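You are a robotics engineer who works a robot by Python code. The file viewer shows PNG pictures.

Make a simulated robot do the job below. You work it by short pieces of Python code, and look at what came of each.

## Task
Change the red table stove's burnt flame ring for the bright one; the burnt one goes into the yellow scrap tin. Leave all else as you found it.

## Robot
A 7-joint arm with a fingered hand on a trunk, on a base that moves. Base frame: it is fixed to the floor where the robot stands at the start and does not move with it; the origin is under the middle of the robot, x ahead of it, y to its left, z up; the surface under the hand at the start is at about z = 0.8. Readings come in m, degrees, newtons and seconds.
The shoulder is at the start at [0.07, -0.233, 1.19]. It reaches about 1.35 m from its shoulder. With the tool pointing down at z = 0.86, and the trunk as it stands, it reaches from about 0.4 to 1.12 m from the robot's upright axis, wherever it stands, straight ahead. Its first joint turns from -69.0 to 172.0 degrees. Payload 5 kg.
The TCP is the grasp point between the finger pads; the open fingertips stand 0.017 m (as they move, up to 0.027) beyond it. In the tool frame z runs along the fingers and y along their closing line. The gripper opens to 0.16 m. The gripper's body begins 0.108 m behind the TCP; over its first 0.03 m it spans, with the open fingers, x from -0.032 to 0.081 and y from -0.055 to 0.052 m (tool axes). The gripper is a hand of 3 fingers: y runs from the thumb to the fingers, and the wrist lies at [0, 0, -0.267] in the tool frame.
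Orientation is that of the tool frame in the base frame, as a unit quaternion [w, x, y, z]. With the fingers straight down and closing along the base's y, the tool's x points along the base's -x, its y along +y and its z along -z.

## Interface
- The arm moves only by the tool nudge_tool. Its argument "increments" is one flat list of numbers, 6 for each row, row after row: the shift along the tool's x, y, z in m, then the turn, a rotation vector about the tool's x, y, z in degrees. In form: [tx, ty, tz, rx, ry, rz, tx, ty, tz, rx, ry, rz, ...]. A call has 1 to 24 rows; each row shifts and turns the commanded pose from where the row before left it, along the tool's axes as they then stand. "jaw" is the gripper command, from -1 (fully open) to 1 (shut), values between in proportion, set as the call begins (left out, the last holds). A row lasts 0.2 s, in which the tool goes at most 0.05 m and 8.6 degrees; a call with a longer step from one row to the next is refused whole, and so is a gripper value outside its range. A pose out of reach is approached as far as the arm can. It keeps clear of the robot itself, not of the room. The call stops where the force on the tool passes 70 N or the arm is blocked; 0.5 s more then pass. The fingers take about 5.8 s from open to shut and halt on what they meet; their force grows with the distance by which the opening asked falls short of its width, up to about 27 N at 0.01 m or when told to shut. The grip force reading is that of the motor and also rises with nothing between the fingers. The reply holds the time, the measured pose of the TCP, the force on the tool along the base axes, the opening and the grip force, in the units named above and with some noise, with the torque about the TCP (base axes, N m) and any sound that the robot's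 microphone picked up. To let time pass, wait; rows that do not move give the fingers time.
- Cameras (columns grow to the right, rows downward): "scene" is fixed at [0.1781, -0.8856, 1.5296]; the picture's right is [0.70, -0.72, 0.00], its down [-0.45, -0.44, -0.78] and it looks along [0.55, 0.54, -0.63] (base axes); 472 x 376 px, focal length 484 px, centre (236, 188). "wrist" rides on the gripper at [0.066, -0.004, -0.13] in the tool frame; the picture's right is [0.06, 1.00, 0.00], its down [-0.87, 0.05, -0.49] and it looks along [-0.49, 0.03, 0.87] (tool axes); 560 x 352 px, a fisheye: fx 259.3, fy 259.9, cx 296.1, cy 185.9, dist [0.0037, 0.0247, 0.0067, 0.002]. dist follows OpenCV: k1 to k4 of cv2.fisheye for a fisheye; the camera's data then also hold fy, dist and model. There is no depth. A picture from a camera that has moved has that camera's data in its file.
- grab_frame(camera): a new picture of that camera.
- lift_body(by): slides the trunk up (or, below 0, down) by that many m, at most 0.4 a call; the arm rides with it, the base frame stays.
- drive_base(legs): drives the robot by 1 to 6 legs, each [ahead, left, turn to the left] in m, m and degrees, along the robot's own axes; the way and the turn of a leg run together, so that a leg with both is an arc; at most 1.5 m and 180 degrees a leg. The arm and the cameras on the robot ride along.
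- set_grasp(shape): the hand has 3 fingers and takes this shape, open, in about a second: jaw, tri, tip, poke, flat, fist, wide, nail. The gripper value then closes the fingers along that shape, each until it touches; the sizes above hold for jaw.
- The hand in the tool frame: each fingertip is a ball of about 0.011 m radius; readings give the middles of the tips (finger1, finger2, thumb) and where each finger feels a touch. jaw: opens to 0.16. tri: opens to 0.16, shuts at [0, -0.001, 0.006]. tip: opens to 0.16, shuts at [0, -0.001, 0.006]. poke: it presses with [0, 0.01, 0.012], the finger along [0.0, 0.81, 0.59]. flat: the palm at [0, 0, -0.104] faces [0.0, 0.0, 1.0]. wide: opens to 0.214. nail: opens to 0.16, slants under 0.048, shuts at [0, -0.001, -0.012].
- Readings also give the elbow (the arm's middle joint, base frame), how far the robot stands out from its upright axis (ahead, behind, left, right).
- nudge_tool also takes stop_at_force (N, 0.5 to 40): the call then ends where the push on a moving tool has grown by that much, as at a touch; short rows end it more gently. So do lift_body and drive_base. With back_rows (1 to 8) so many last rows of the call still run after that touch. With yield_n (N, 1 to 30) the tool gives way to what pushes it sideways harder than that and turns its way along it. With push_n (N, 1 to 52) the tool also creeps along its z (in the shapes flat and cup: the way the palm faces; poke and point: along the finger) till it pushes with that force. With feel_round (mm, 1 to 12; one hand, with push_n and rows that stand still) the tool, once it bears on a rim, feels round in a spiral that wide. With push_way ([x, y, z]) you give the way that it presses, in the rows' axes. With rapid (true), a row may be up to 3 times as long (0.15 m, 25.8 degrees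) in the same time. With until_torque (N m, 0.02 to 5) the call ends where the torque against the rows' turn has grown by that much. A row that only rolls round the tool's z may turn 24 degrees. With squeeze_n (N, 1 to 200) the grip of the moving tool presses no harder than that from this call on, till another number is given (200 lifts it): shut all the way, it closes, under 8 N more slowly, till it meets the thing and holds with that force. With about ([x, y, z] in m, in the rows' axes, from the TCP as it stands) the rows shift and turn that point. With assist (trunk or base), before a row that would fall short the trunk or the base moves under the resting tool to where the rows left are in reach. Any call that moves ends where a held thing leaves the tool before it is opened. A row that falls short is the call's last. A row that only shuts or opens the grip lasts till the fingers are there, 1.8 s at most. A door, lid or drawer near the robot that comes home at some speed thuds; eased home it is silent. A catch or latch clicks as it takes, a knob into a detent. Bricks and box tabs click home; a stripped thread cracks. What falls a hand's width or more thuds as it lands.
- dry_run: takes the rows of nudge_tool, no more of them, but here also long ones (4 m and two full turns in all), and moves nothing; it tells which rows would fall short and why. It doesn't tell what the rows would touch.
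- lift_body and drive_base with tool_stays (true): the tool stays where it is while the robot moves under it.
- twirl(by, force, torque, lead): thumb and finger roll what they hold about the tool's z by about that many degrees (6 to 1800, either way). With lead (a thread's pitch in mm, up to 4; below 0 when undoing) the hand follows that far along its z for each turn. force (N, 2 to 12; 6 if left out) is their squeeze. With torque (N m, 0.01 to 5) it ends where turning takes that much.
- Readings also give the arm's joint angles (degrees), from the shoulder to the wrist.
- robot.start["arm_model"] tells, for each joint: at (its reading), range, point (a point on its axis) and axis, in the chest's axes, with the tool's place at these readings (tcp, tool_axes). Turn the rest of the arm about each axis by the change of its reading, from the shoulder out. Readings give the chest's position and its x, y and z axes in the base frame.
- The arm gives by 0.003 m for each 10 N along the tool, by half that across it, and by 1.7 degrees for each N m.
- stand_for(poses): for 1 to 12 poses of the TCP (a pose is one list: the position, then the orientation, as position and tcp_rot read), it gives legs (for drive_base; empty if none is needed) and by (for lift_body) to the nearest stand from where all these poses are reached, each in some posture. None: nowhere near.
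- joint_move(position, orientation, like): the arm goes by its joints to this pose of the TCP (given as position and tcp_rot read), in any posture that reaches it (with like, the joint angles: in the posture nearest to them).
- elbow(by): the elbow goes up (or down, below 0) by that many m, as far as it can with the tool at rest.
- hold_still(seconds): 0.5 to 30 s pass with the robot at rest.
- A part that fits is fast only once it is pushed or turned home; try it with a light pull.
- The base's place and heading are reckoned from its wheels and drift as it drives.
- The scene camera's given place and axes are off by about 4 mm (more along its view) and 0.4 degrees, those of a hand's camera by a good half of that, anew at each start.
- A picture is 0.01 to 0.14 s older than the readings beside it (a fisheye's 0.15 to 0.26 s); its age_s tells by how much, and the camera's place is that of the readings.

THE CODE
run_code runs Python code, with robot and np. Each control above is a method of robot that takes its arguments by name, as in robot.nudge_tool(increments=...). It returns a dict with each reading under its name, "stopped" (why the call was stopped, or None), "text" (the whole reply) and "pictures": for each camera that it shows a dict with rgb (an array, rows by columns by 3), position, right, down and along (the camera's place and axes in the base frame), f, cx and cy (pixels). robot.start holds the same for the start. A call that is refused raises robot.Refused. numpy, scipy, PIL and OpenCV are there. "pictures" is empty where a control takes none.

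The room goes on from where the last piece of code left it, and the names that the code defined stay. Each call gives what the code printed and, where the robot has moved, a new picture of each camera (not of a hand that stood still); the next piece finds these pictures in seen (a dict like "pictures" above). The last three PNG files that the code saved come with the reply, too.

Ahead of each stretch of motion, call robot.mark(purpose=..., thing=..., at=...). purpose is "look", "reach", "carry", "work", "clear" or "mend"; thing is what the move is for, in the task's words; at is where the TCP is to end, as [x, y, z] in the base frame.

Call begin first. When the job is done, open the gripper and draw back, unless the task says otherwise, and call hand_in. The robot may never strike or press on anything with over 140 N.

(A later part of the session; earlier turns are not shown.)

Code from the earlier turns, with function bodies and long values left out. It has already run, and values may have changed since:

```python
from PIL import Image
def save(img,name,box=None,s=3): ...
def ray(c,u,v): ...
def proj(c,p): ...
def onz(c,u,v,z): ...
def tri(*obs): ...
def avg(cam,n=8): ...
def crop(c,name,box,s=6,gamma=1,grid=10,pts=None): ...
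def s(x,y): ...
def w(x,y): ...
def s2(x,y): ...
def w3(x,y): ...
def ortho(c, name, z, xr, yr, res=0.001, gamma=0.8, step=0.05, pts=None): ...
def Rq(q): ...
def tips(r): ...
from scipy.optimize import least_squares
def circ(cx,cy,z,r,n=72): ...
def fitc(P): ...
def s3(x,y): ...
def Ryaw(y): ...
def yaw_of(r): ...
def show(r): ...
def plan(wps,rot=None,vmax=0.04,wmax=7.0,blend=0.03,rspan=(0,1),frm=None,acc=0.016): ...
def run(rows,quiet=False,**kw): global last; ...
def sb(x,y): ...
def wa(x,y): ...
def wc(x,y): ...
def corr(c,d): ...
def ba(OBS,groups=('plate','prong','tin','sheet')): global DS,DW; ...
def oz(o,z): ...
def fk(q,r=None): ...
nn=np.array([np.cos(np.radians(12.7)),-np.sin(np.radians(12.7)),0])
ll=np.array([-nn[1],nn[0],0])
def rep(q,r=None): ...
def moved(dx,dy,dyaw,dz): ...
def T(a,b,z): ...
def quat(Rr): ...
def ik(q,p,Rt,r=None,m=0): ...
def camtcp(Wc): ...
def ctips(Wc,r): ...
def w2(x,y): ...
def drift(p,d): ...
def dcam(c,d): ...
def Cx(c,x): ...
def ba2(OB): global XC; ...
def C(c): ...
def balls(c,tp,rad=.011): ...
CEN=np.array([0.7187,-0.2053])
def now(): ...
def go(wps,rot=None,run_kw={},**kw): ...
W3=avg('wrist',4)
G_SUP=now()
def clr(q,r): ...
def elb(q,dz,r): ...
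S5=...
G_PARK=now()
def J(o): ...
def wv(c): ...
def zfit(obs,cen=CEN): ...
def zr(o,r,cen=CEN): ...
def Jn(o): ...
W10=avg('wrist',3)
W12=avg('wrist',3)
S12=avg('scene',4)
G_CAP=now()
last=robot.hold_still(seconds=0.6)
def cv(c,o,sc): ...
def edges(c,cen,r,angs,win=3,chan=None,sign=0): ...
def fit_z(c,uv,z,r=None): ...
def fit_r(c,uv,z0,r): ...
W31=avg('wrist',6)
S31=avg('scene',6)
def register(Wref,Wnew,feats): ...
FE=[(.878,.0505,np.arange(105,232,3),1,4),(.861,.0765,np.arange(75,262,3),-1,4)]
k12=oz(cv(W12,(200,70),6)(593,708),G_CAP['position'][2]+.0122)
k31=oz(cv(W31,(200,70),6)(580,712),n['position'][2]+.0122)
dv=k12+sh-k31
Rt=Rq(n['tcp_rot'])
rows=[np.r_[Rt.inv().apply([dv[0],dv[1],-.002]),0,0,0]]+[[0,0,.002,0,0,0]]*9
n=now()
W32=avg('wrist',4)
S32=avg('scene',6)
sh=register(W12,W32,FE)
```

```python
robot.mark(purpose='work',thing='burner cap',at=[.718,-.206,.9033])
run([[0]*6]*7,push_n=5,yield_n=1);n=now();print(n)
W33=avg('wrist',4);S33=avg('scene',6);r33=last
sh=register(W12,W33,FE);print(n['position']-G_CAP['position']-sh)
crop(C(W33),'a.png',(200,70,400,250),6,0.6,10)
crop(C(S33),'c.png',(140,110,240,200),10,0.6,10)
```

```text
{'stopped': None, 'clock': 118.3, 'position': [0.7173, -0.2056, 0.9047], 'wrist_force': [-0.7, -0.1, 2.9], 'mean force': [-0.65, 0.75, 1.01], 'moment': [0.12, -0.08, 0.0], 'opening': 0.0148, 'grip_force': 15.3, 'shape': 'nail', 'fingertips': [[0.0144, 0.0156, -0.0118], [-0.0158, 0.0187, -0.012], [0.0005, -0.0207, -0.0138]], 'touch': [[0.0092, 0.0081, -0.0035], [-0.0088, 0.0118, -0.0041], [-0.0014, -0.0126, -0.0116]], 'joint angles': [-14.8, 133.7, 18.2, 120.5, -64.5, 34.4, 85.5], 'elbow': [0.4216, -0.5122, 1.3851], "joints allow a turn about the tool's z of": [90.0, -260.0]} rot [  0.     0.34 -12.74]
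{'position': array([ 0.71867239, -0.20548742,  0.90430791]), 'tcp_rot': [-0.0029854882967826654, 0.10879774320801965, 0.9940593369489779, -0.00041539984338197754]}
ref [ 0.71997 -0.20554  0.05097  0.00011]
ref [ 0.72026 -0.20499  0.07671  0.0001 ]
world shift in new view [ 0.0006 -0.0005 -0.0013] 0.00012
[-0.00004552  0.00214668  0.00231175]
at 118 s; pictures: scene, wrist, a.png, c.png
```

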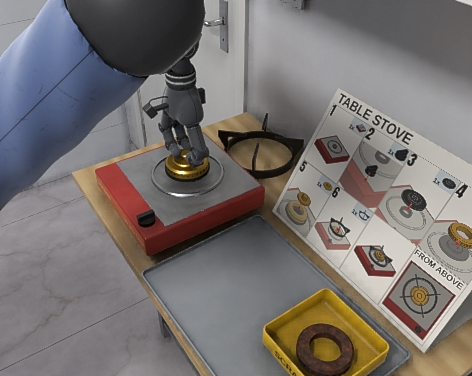

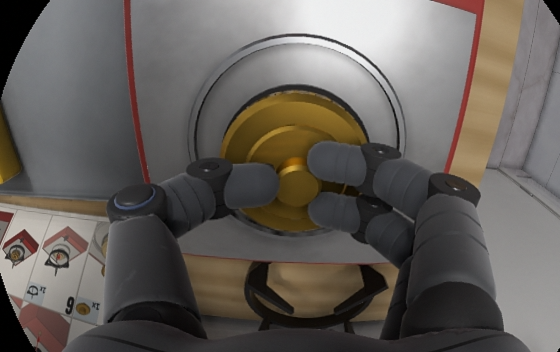

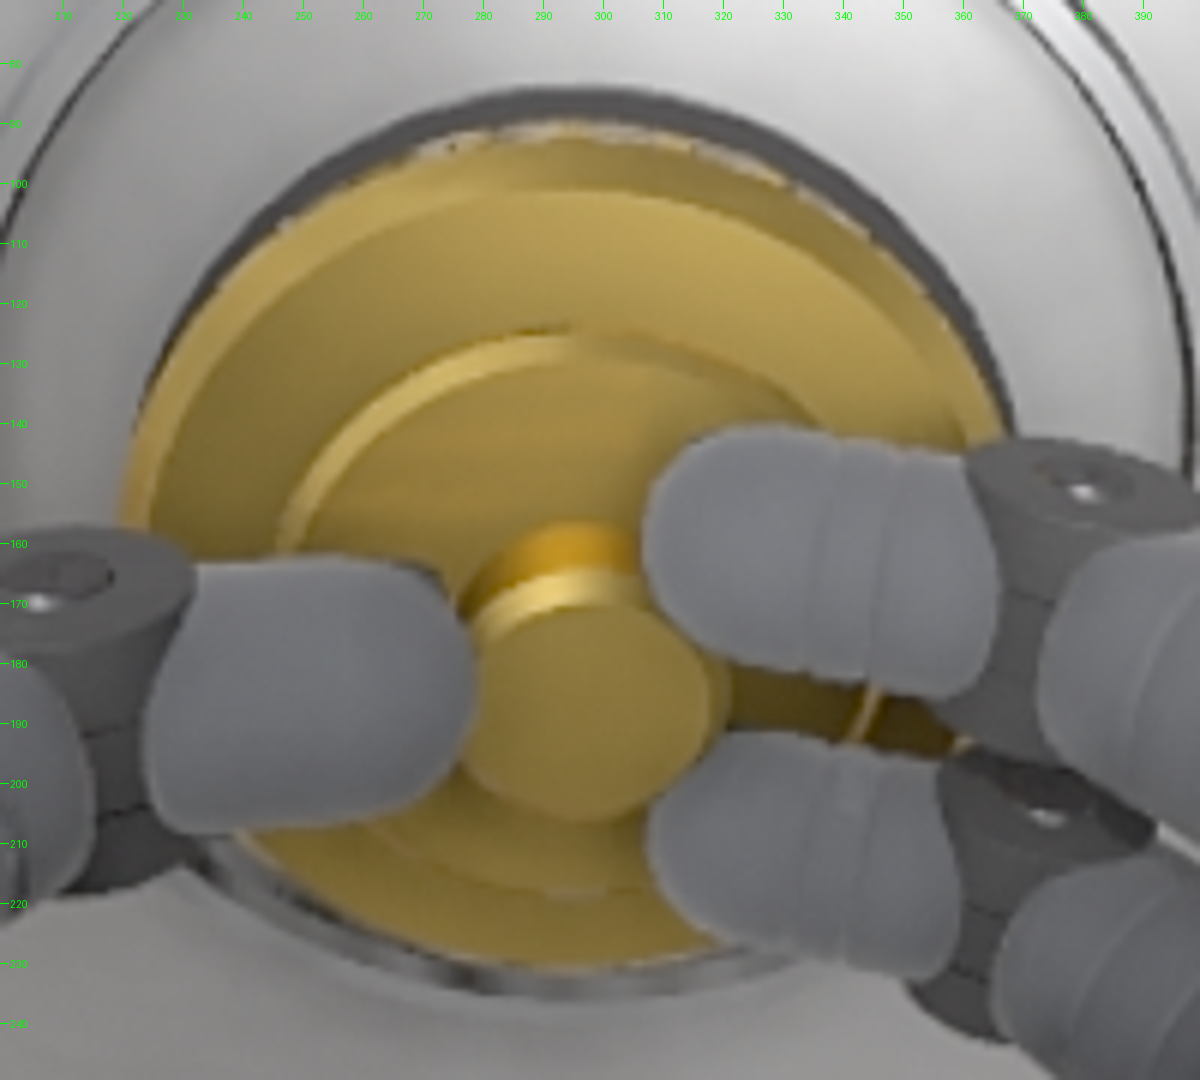

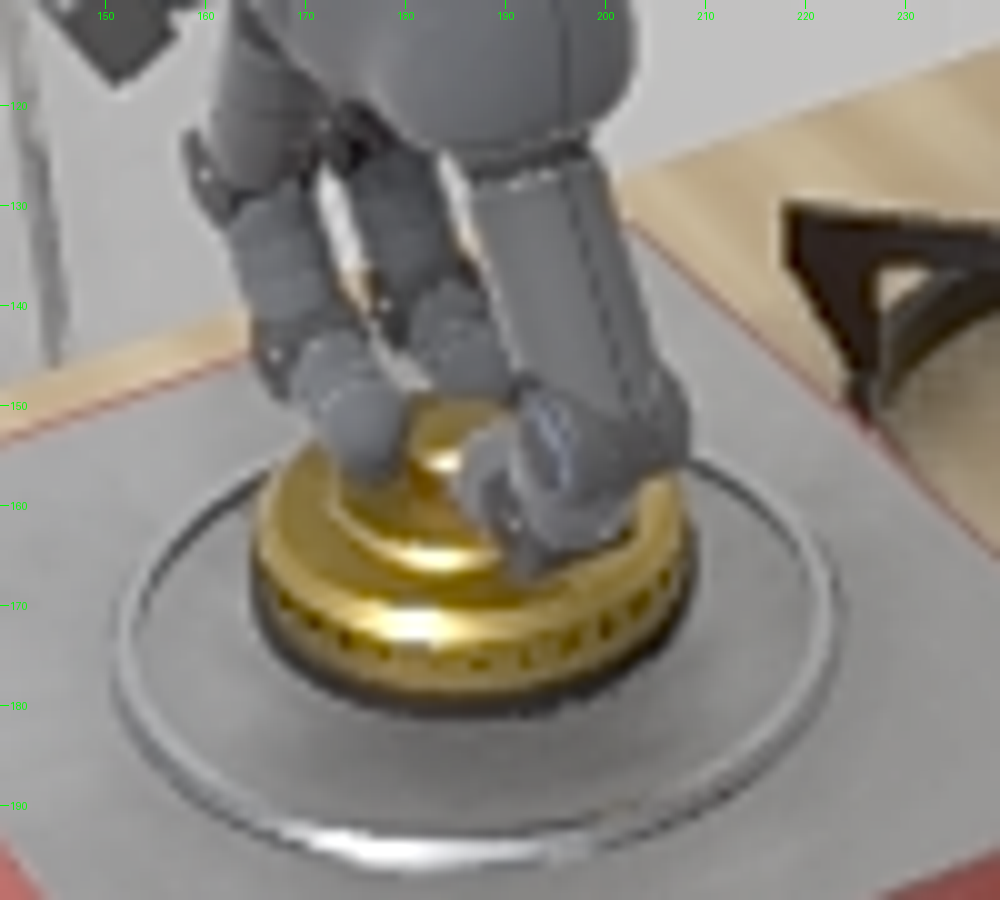

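```python
run([[0]*6]*7,push_n=8,yield_n=1.5);n=now();print(n)
W34=avg('wrist',4);S34=avg('scene',6);r34=last
sh=register(W12,W34,FE);print(n['position']-G_CAP['position']-sh)
crop(C(W34),'a.png',(200,70,400,250),6,0.6,10)
crop(C(S34),'c.png',(140,110,240,200),10,0.6,10)
crop(C(S12),'b.png',(140,110,240,200),10,0.6,10)
```

```text
{'stopped': None, 'clock': 119.8, 'position': [0.7159, -0.2063, 0.9033], 'wrist_force': [-0.6, 0.9, 6.1], 'mean force': [-0.04, -0.25, 5.03], 'moment': [0.15, -0.07, -0.04], 'opening': 0.0152, 'grip_force': 14.9, 'shape': 'nail', 'fingertips': [[0.0145, 0.0162, -0.0121], [-0.0158, 0.0187, -0.012], [-0.0003, -0.0201, -0.0146]], 'touch': [[0.009, 0.0077, -0.004], [-0.0099, 0.0133, -0.0029], [-0.0012, -0.0116, -0.0117]], 'joint angles': [-14.8, 133.5, 18.2, 120.6, -64.3, 34.2, 85.6], 'elbow': [0.4222, -0.5109, 1.3832], "joints allow a turn about the tool's z of": [90.0, -260.0]} rot [  0.23   0.23 -12.52]
{'position': array([ 0.71804519, -0.2058856 ,  0.90322838]), 'tcp_rot': [-0.0020121529321701762, 0.10963339693041277, 0.9939696518324251, 0.0008948487043743403]}
ref [ 0.71997 -0.20554  0.05097  0.00011]
ref [ 0.72026 -0.20499  0.07671  0.0001 ]
world shift in new view [-0.0003 -0.0008 -0.0009] 0.00012
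[0.00022868 0.00207537 0.00078662]
at 120 s; pictures: scene, wrist, a.png, c.png, b.png
```

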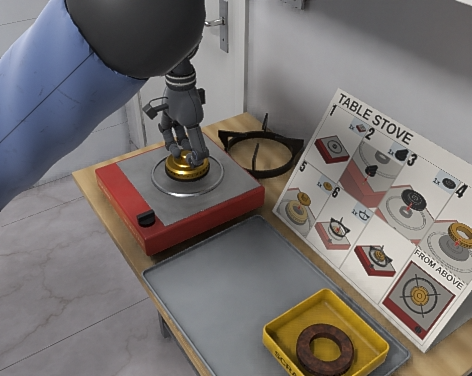

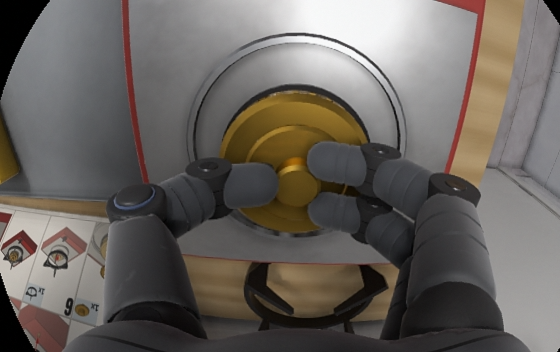

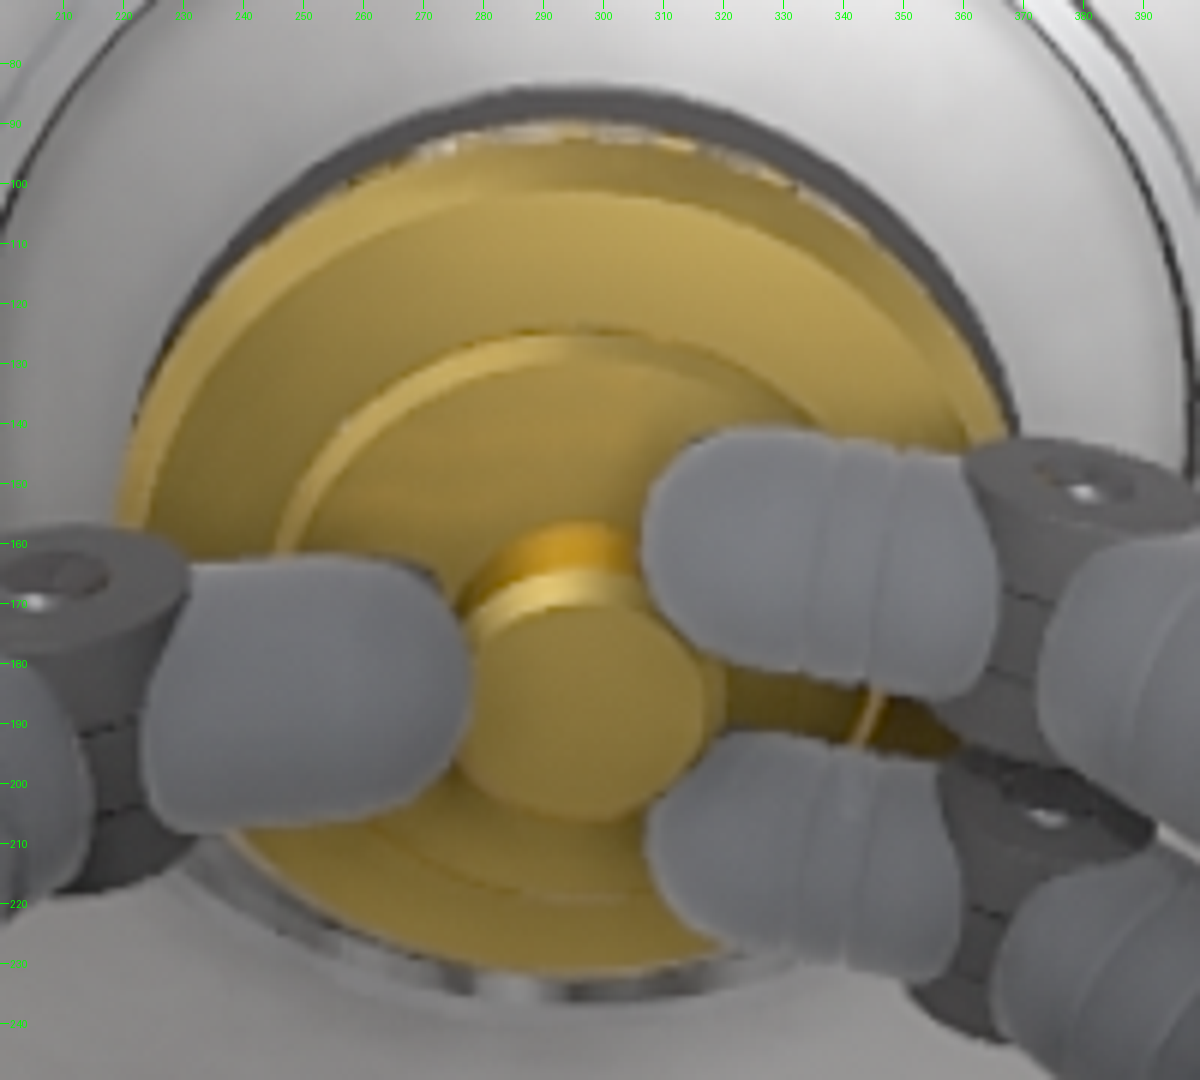

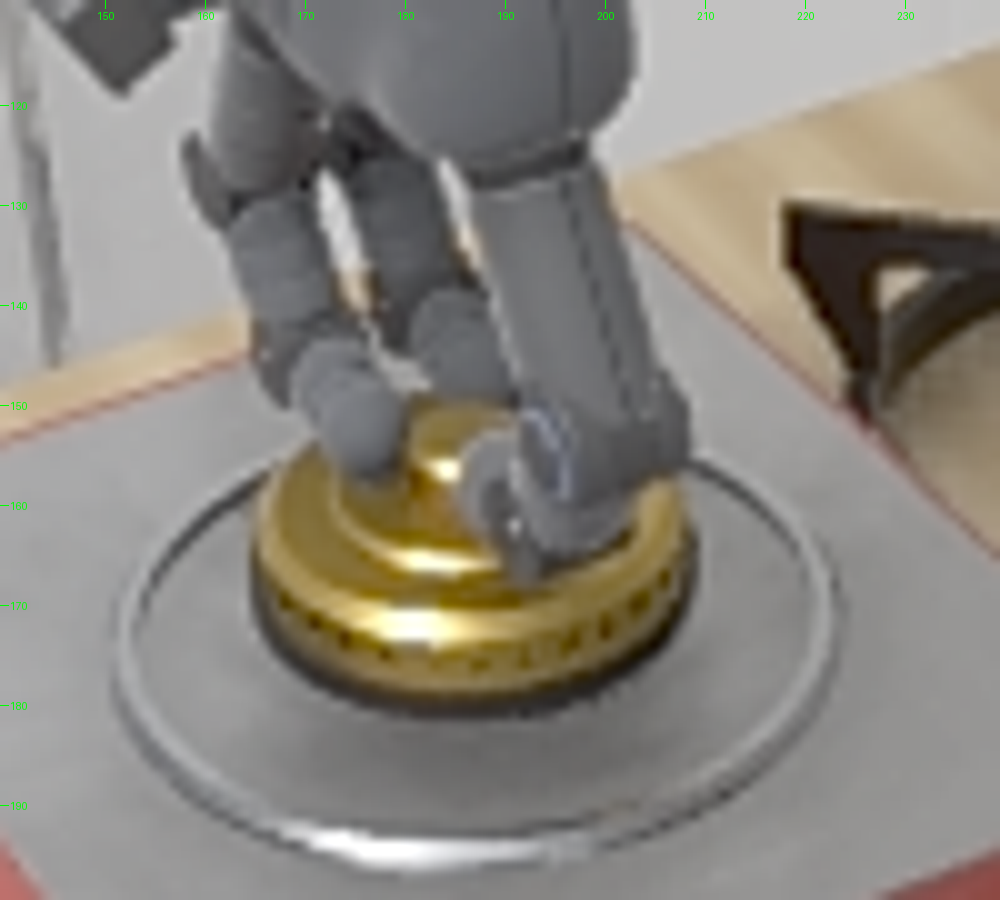

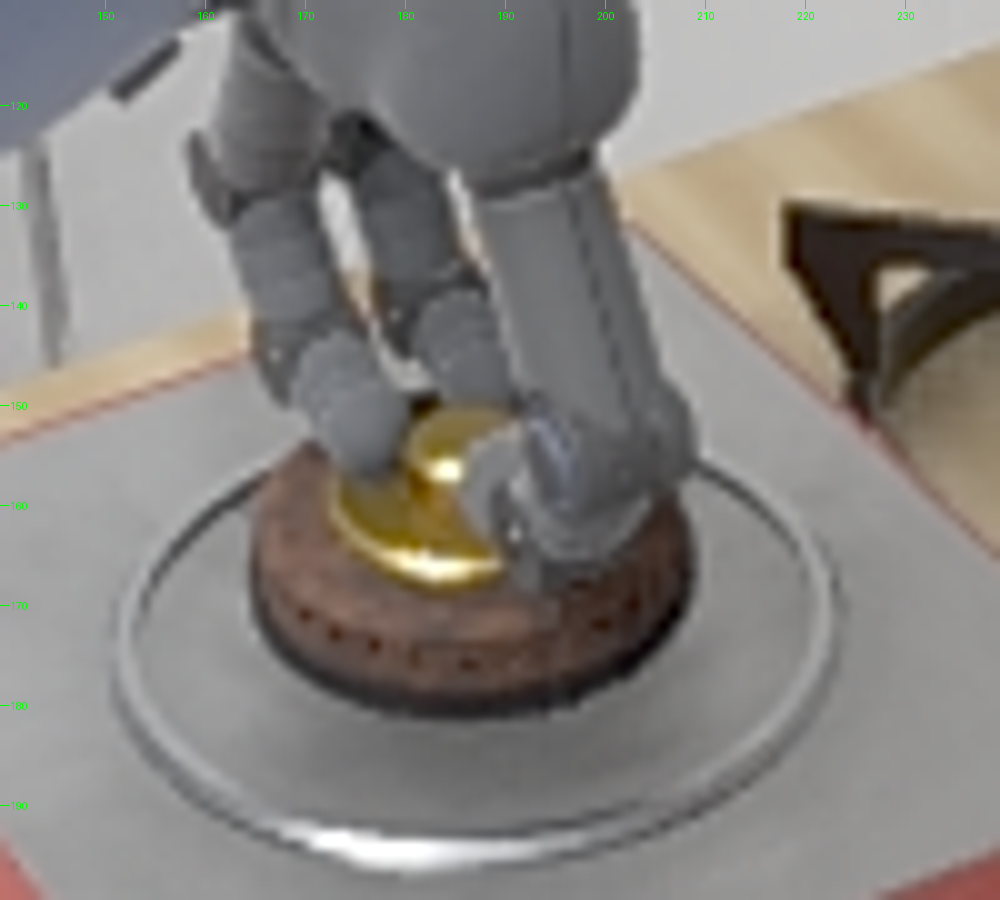

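```python
robot.mark(purpose='clear',thing='burner cap',at=[.718,-.206,.943])
run([[0,0,-.0015,0,0,0],[0]*6]+[[0,0,-d,0,0,0] for d in (.001,.003,.007,.011,.011,.007)],jaw=Jn(0.032))
robot.mark(purpose='reach',thing='pan support',at=G_PARK['position'].round(4).tolist())
last=robot.set_grasp(shape='wide');show(last);print(now())
W35=avg('wrist',6);S35=avg('scene',10);r35=last
sh=register(W10,W35,FE)
def two(a,b,box,s,name,g=.7):
    crop(a,'t1.png',box,s,g,10);crop(b,'t2.png',box,s,g,10)
    Image.fromarray(np.hstack([np.array(Image.open('t1.png')),np.array(Image.open('t2.png'))])).save(name)
two(S5,S35,(160,138,212,186),15,'a.png')
two(W10,W35,(232,75,366,210),6,'b.png')
```

```text
{'stopped': None, 'clock': 121.8, 'position': [0.718, -0.2052, 0.9435], 'wrist_force': [0.3, -0.3, -0.2], 'moment': [-0.01, 0.03, -0.01], 'opening': 0.0338, 'grip_force': 0.1, 'shape': 'nail', 'fingertips': [[0.0152, 0.0264, -0.0123], [-0.0156, 0.0277, -0.0121], [0.0009, -0.028, -0.0136]], 'joint angles': [-12.3, 135.1, 18.6, 118.8, -66.3, 38.1, 83.8], 'elbow': [0.4053, -0.5075, 1.3986], "joints allow a turn about the tool's z of": [90.0, -260.0]} rot [  0.34   0.46 -12.63]
{'stopped': None, 'clock': 122.7, 'position': [0.7181, -0.2051, 0.9431], 'wrist_force': [-0.5, -0.5, 0.0], 'moment': [-0.01, -0.01, -0.01], 'opening': 0.212, 'grip_force': 0.1, 'shape': 'wide', 'fingertips': [[0.0155, 0.1159, -0.01], [-0.0151, 0.116, -0.01], [-0.0001, -0.1148, -0.0131]], 'joint angles': [-12.3, 135.1, 18.6, 118.8, -66.2, 38.1, 83.8], 'elbow': [0.4053, -0.5075, 1.3986]} rot [  0.23   0.46 -12.63]
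{'position': array([ 0.71889309, -0.20389137,  0.94188762]), 'tcp_rot': [-0.0022923148667706376, 0.10962594507013787, 0.9939689666908145, 0.0016095700125096624]}
ref [ 0.72016 -0.20592  0.05022  0.00011]
ref [ 0.71473 -0.20413  0.07475  0.00082]
world shift in new view [-0.0008  0.0017  0.0005] 0.00031
at 123 s; pictures: scene, wrist, t1.png, t2.png, b.png
```

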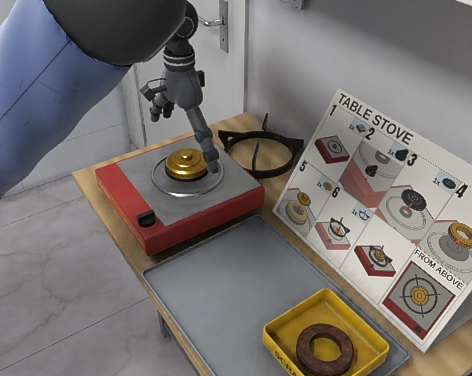

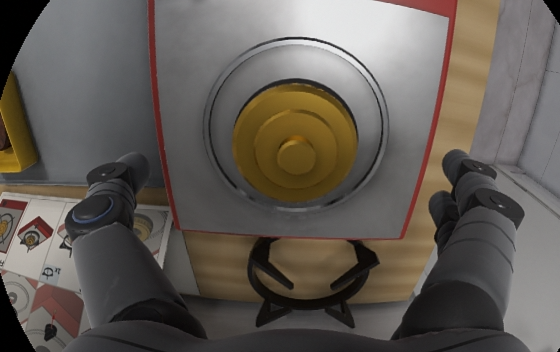

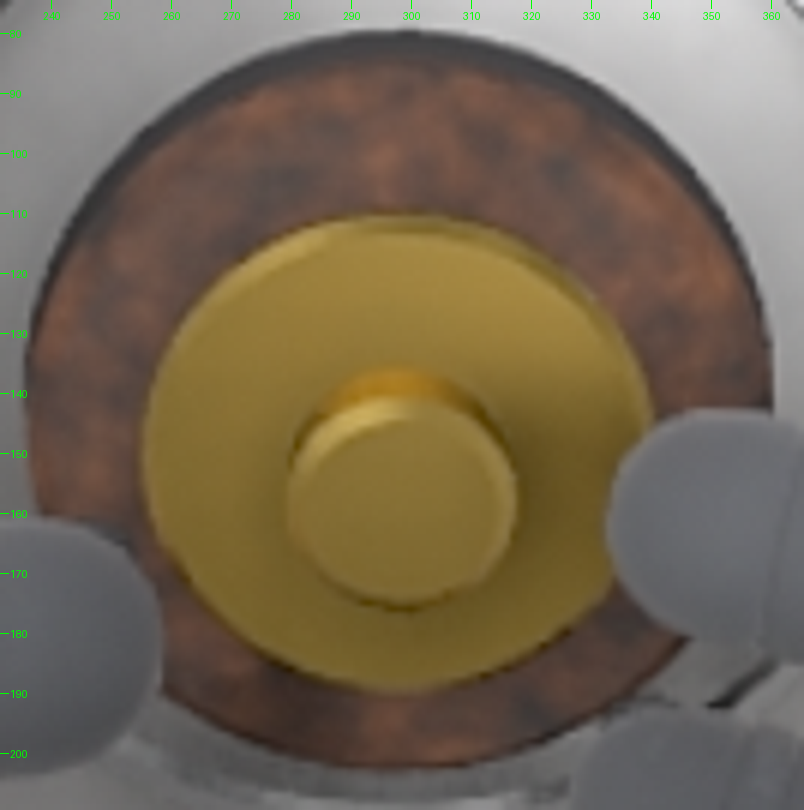

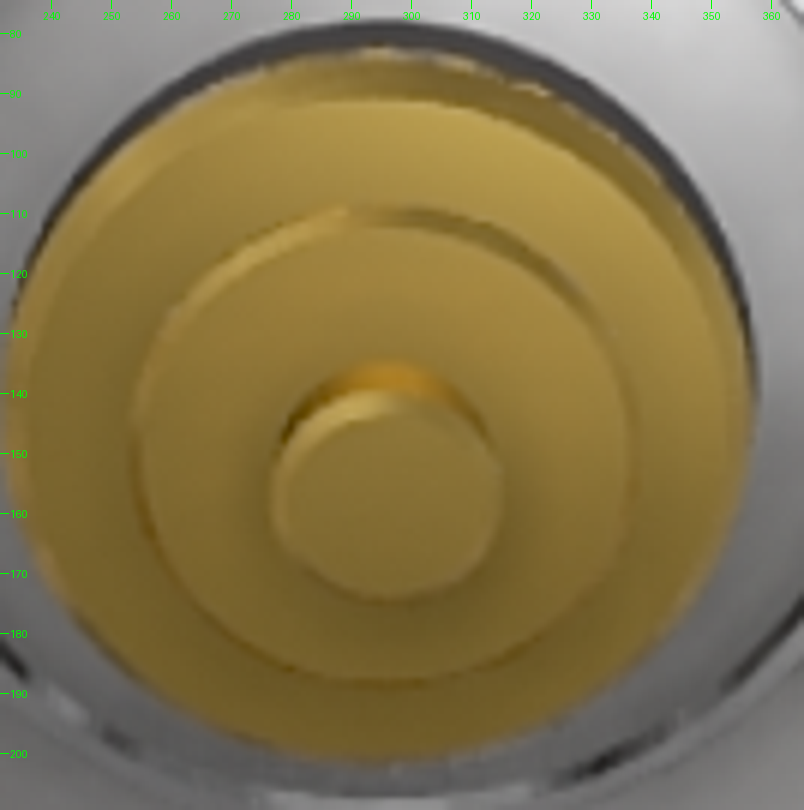

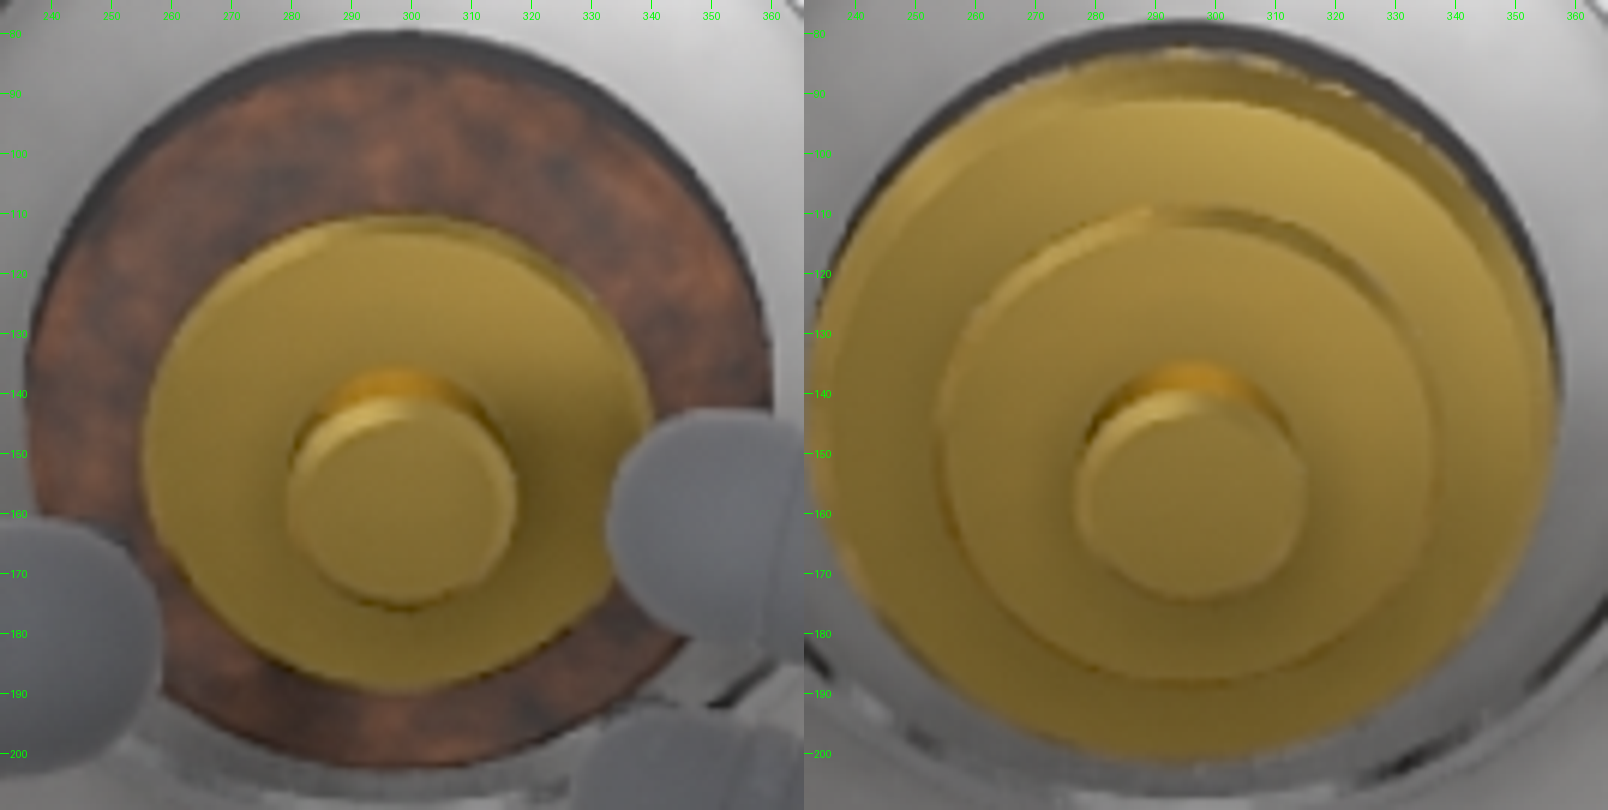

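View /workdir/runs/start0/a.png

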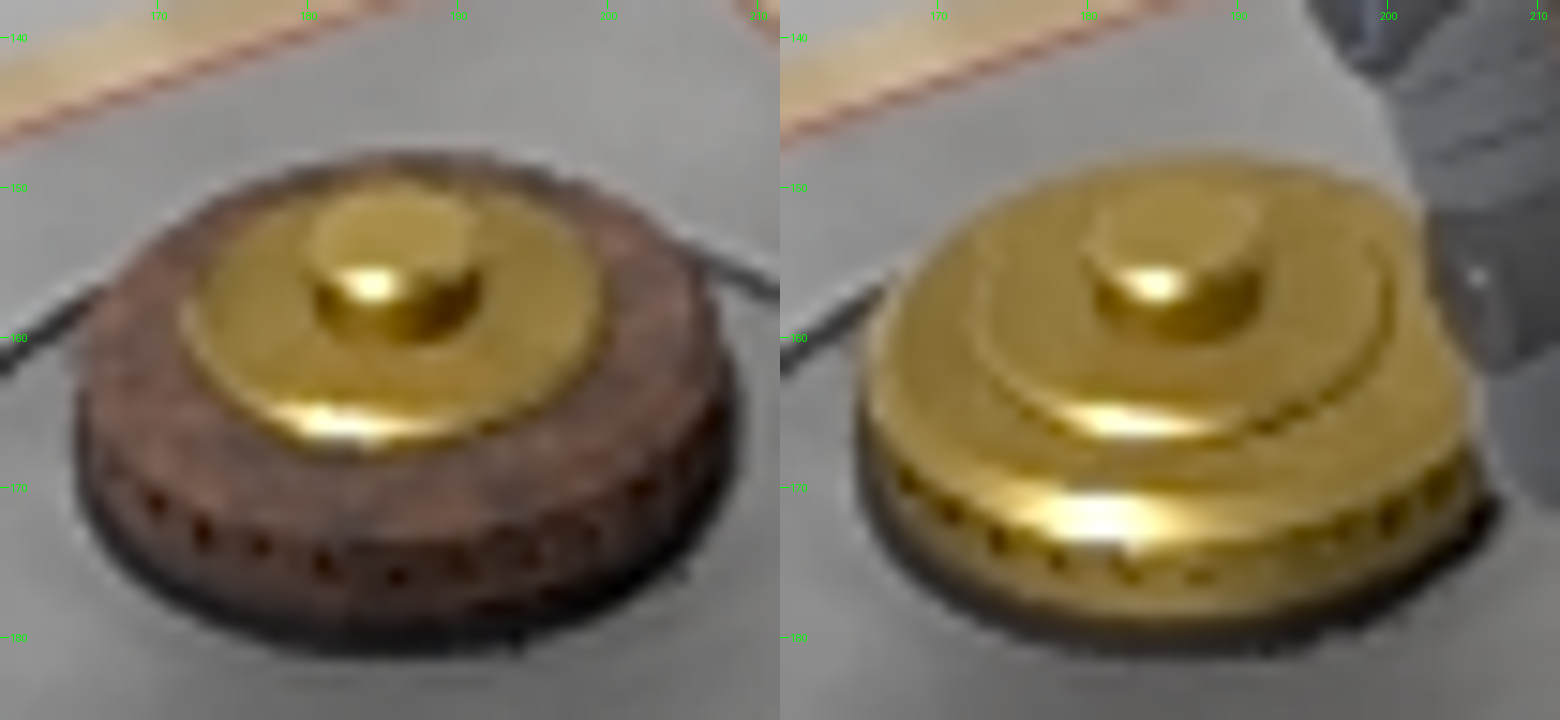

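```python
gp=G_PARK['position'];print(gp@nn,gp@ll)
path=[T(.85,-.026,.90),[gp[0],gp[1],.882],[gp[0],gp[1],.84]]
q=last['joint angles'];cc=[]
for p in [T(.8,-.03,.92)]+path+[gp,T(.968,-.01,.893),T(.91,-.02,.918),T(.86,-.027,.941),T(.80,-.035,.941)]: q=ik(q,np.array(p),Ryaw(-12.7));cc.append(clr(q,last))
print(np.round(cc,3))
d=robot.dry_run(increments=[float(x) for x in plan(path+[gp],-12.5).ravel()])['text'];print(d)
if d.startswith('every') and np.min(cc[:5])>0.06:
    go(path,-12.5,dict(jaw=-0.9),vmax=0.028,acc=0.009,blend=[.04,.025])
    W36=avg('wrist',4);r36=last
    crop(C(W36),'a.png',(60,0,540,352),3,0.5,20,[circ(gp[0],gp[1],.8205,.092)])
```

```text
0.9692097022701973 -0.008575268658398296
[[0.208 0.167 0.136 0.12  0.109 0.102]
 [0.167 0.136 0.121 0.111 0.101 0.095]
 [0.104 0.099 0.094 0.089 0.085 0.082]
 [0.135 0.127 0.118 0.11  0.102 0.097]
 [0.154 0.143 0.133 0.122 0.111 0.105]
 [0.095 0.091 0.088 0.084 0.08  0.078]
 [0.111 0.09  0.086 0.081 0.076 0.074]
 [0.148 0.109 0.086 0.081 0.076 0.073]
 [0.205 0.162 0.125 0.105 0.097 0.092]]
every row is in reach
fingertips at the last pose, as now bent (base frame): [[0.954, -0.105, 0.821], [0.983, -0.113, 0.821], [0.918, -0.335, 0.825]]
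{'stopped': None, 'clock': 126.0, 'position': [0.9405, -0.2229, 0.8405], 'wrist_force': [0.1, 0.6, -0.2], 'moment': [0.02, 0.01, -0.01], 'opening': 0.2045, 'grip_force': 0.0, 'shape': 'wide', 'fingertips': [[0.0143, 0.1106, -0.0081], [-0.0156, 0.1119, -0.0075], [-0.0005, -0.1128, -0.0102]], 'joint angles': [-39.0, 138.1, 23.4, 89.2, -63.6, 35.4, 68.1], 'elbow': [0.5611, -0.4199, 1.3231], "joints allow a turn about the tool's z of": [110.0, -240.0]} rot [ -0.11   0.23 -12.52]
  cam tcp [ 0.9415 -0.2228  0.8398] [ -0.14   0.03 -12.46]
at 126 s; pictures: scene, wrist, a.png
```

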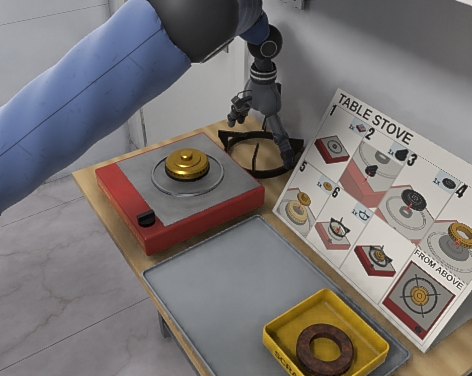

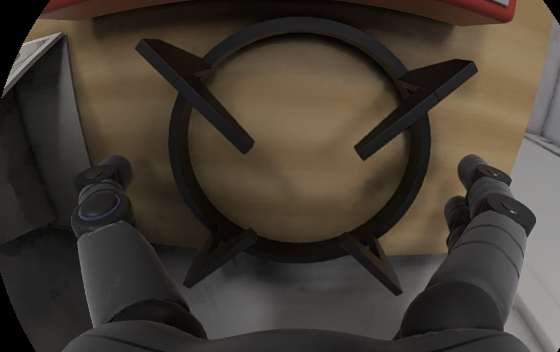

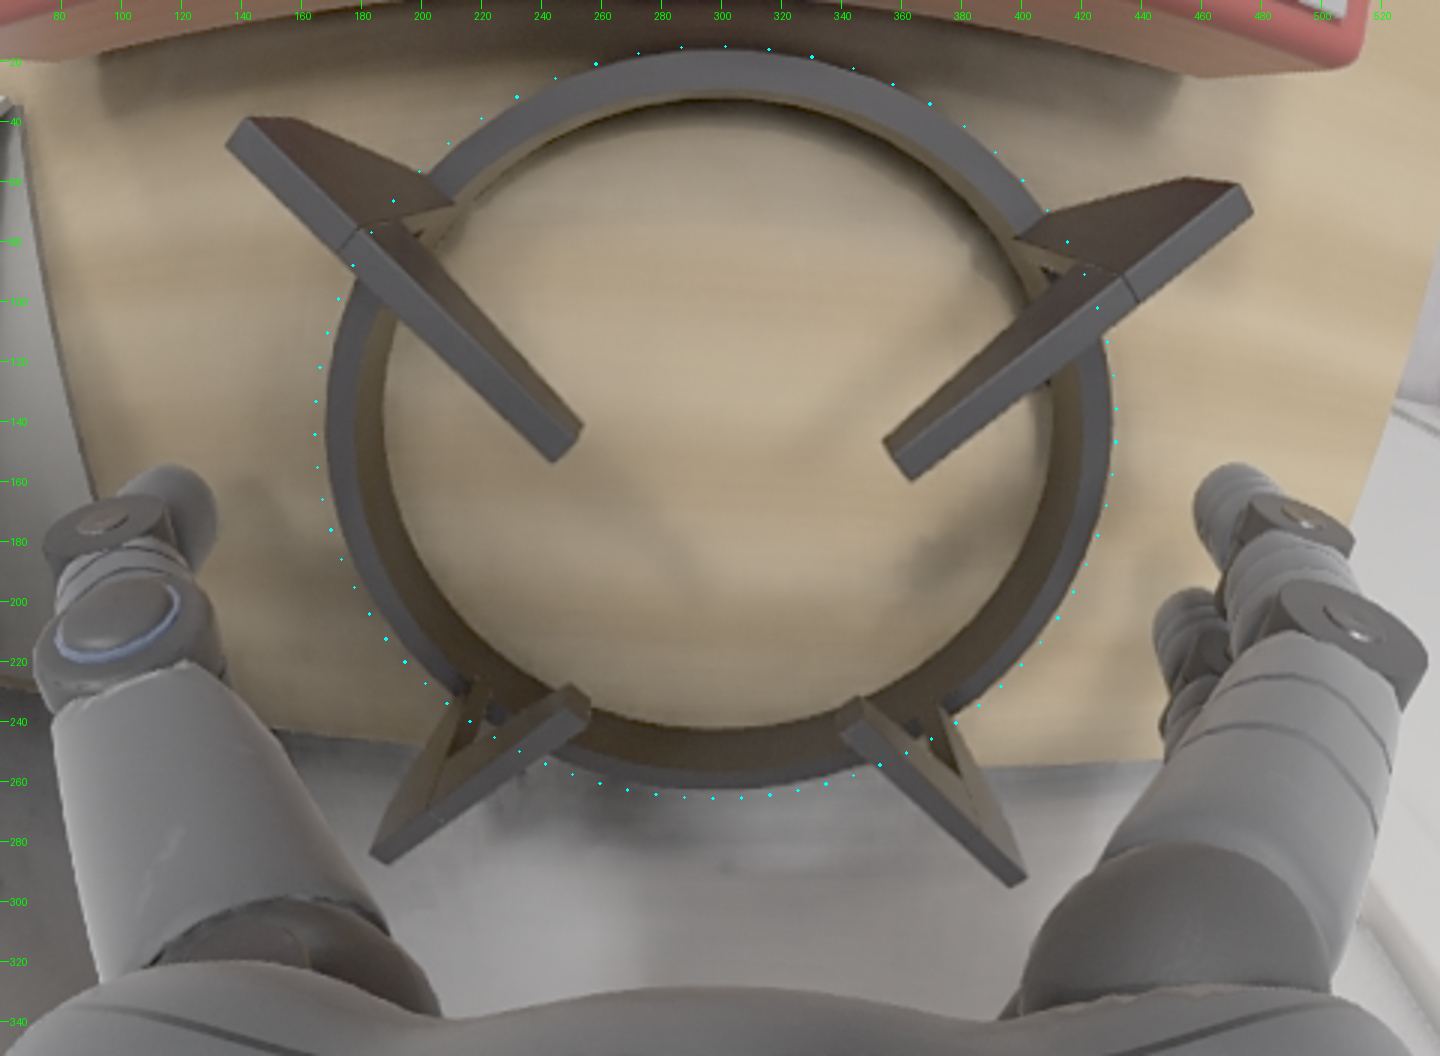

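```python
go([[gp[0]-.0005,gp[1]+.0005,.8115]],-12.5,dict(stop_at_force=4),vmax=0.01)
run(np.zeros((1,6)),jaw=1,squeeze_n=18);print(now())
W37=avg('wrist',3)
if last['grip_force']>14 and None not in last.get('touch',[None]):
    robot.mark(purpose='carry',thing='pan support',at=G_SUP['position'].round(4).tolist())
    n=now()['position']
    go([[n[0]+.001,n[1],.888]],-12.5,vmax=0.02,acc=0.006)
W38=avg('wrist',3);S38=avg('scene',3)
crop(C(W38),'a.png',(0,0,560,352),3,0.6,20)
```

```text
{'stopped': None, 'clock': 127.6, 'position': [0.9427, -0.2226, 0.8114], 'wrist_force': [-0.2, -0.1, 0.1], 'moment': [0.01, 0.0, -0.01], 'opening': 0.2045, 'grip_force': 0.1, 'shape': 'wide', 'fingertips': [[0.0143, 0.1106, -0.0081], [-0.0156, 0.1119, -0.0075], [-0.0005, -0.1128, -0.0102]], 'joint angles': [-40.9, 137.5, 23.6, 89.7, -61.9, 33.7, 69.2], 'elbow': [0.5659, -0.424, 1.309], "joints allow a turn about the tool's z of": [110.0, -250.0]} rot [ -0.11   0.23 -12.52]
  cam tcp [ 0.9443 -0.2223  0.8121] [ -0.2    0.12 -12.53]
{'stopped': None, 'clock': 129.2, 'position': [0.9436, -0.2215, 0.8114], 'wrist_force': [0.4, 0.8, 1.8], 'mean force': [0.09, 0.27, 0.8], 'moment': [0.0, -0.02, -0.01], 'opening': 0.1806, 'grip_force': 17.7, 'shape': 'wide', 'fingertips': [[0.0146, 0.0995, 0.0003], [-0.0156, 0.0995, -0.0005], [0.0003, -0.1001, -0.0001]], 'touch': [[0.0138, 0.0897, -0.0086], [-0.0135, 0.0903, -0.0079], [-0.0014, -0.0889, -0.0083]], 'joint angles': [-40.9, 137.5, 23.6, 89.7, -61.9, 33.7, 69.2], 'elbow': [0.5691, -0.4221, 1.3085], "joints allow a turn about the tool's z of": [110.0, -250.0]} rot [ -0.11   0.11 -12.52]
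{'position': array([ 0.94442086, -0.22035325,  0.81165457]), 'tcp_rot': [0.00036686480494760873, 0.10907998264970703, 0.9940324716843859, -0.0009316825559663026]}
{'stopped': None, 'clock': 131.0, 'position': [0.9459, -0.223, 0.8873], 'wrist_force': [-0.7, -0.2, -6.0], 'moment': [-0.05, 0.03, 0.0], 'opening': 0.1799, 'grip_force': 17.8, 'shape': 'wide', 'fingertips': [[0.0146, 0.0995, 0.0003], [-0.0156, 0.0995, -0.0005], [0.0003, -0.1001, -0.0001]], 'touch': [[0.0136, 0.0901, -0.0083], [-0.014, 0.0903, -0.0082], [-0.0006, -0.0899, -0.0071]], 'joint angles': [-36.4, 140.2, 22.6, 87.0, -65.9, 39.1, 65.9], 'elbow': [0.5491, -0.4079, 1.3451], "joints allow a turn about the tool's z of": [110.0, -240.0]} rot [ -0.11   0.23 -12.52]
  cam tcp [ 0.9464 -0.2208  0.8876] [ -0.09   0.01 -12.5 ]
at 131 s; pictures: scene, wrist, a.png
```

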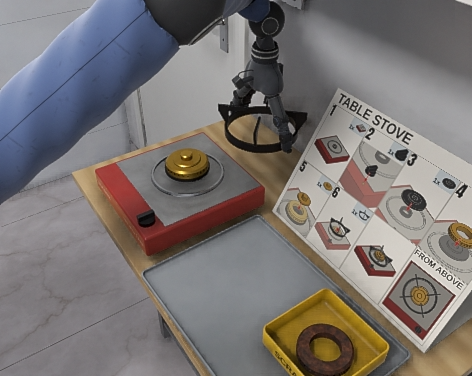

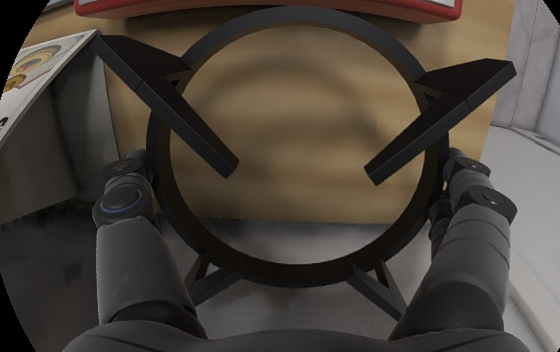

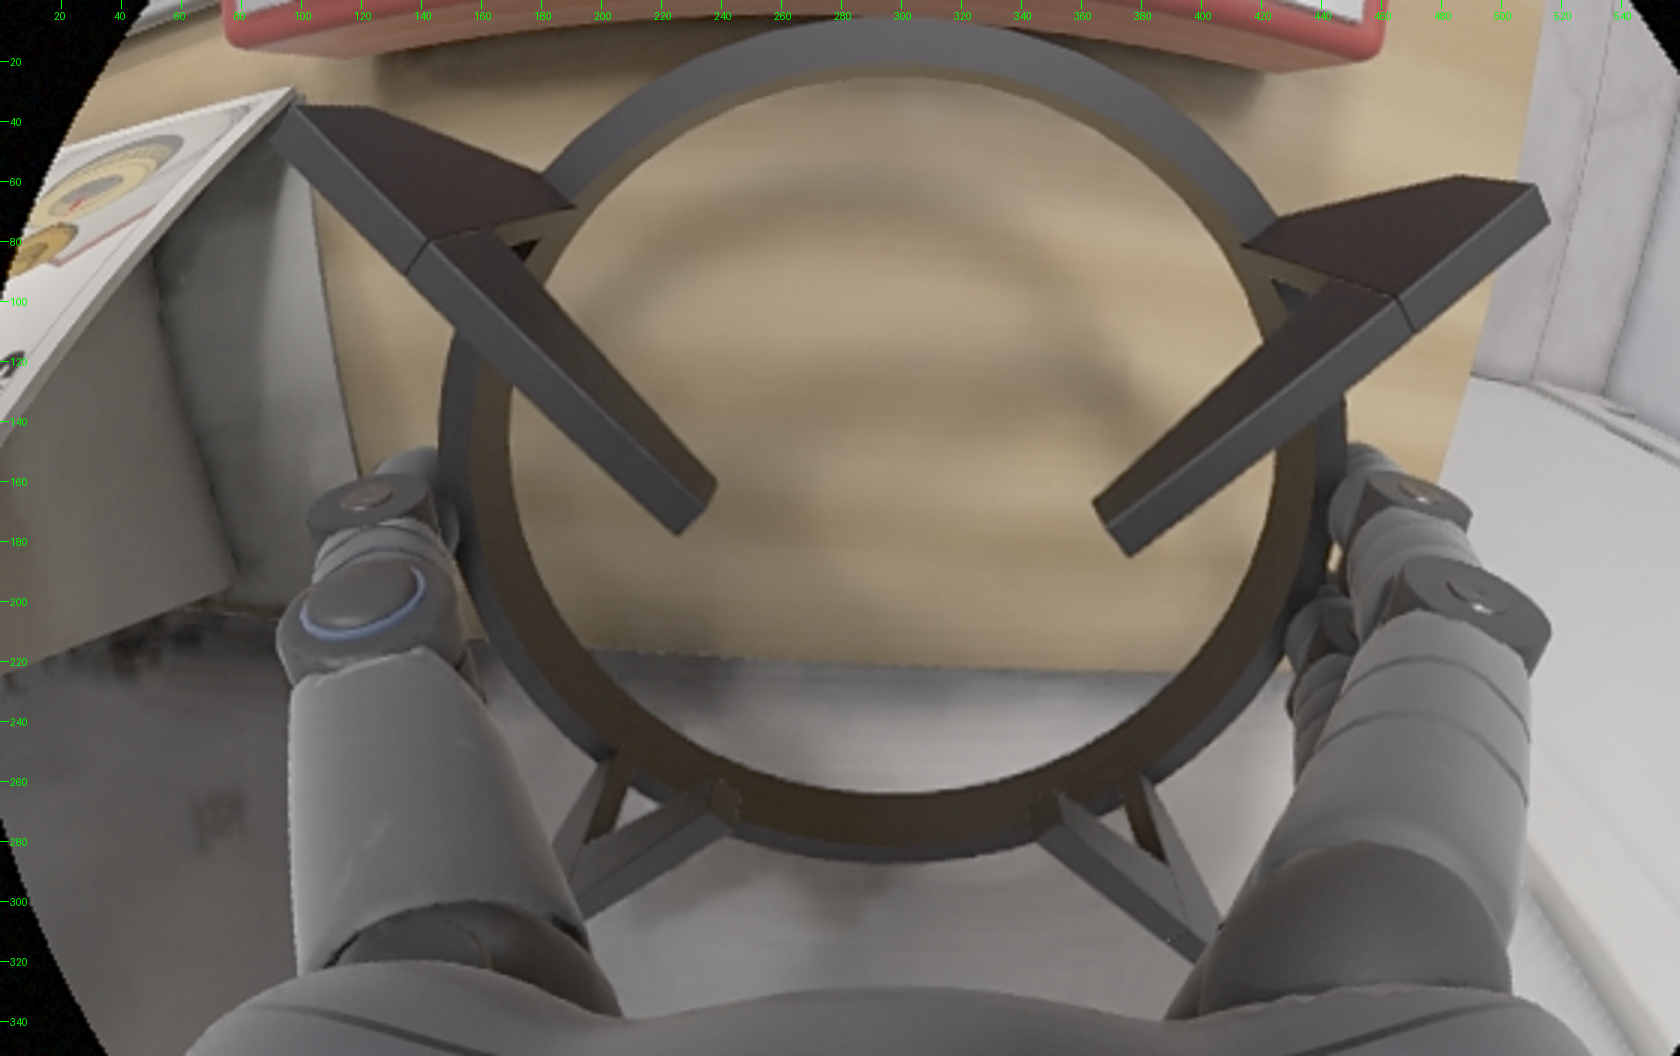

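```python
go([T(.866,-.026,.942),[.7197,-.2058,.942],[.7197,-.2058,.886]],-12.5,vmax=0.025,acc=0.008,blend=[.025,.022])
W39=avg('wrist',6);S39=avg('scene',4);r39=last
crop(C(W39),'a.png',(130,0,470,300),4,0.5,20)
crop(C(W3),'b.png',(130,0,470,300),4,0.5,20)
```

```text
{'stopped': None, 'clock': 134.5, 'position': [0.7172, -0.2074, 0.8868], 'wrist_force': [-0.6, -0.7, -6.2], 'moment': [-0.01, -0.03, 0.0], 'opening': 0.1788, 'grip_force': 18.0, 'shape': 'wide', 'fingertips': [[0.0156, 0.0993, 0.0002], [-0.0153, 0.1001, 0.0003], [0.0004, -0.1012, -0.0002]], 'touch': [[0.0144, 0.0903, -0.0077], [-0.0141, 0.0892, -0.0084], [-0.0011, -0.0907, -0.0073]], 'joint angles': [-17.2, 130.2, 21.7, 121.0, -68.0, 31.6, 85.3], 'elbow': [0.4383, -0.53, 1.3543], "joints allow a turn about the tool's z of": [90.0, -260.0]} rot [ -0.11   0.23 -12.52]
  cam tcp [ 0.7193 -0.2072  0.8875] [ -0.13   0.03 -12.51]
at 134 s; pictures: scene, wrist, a.png, b.png
```

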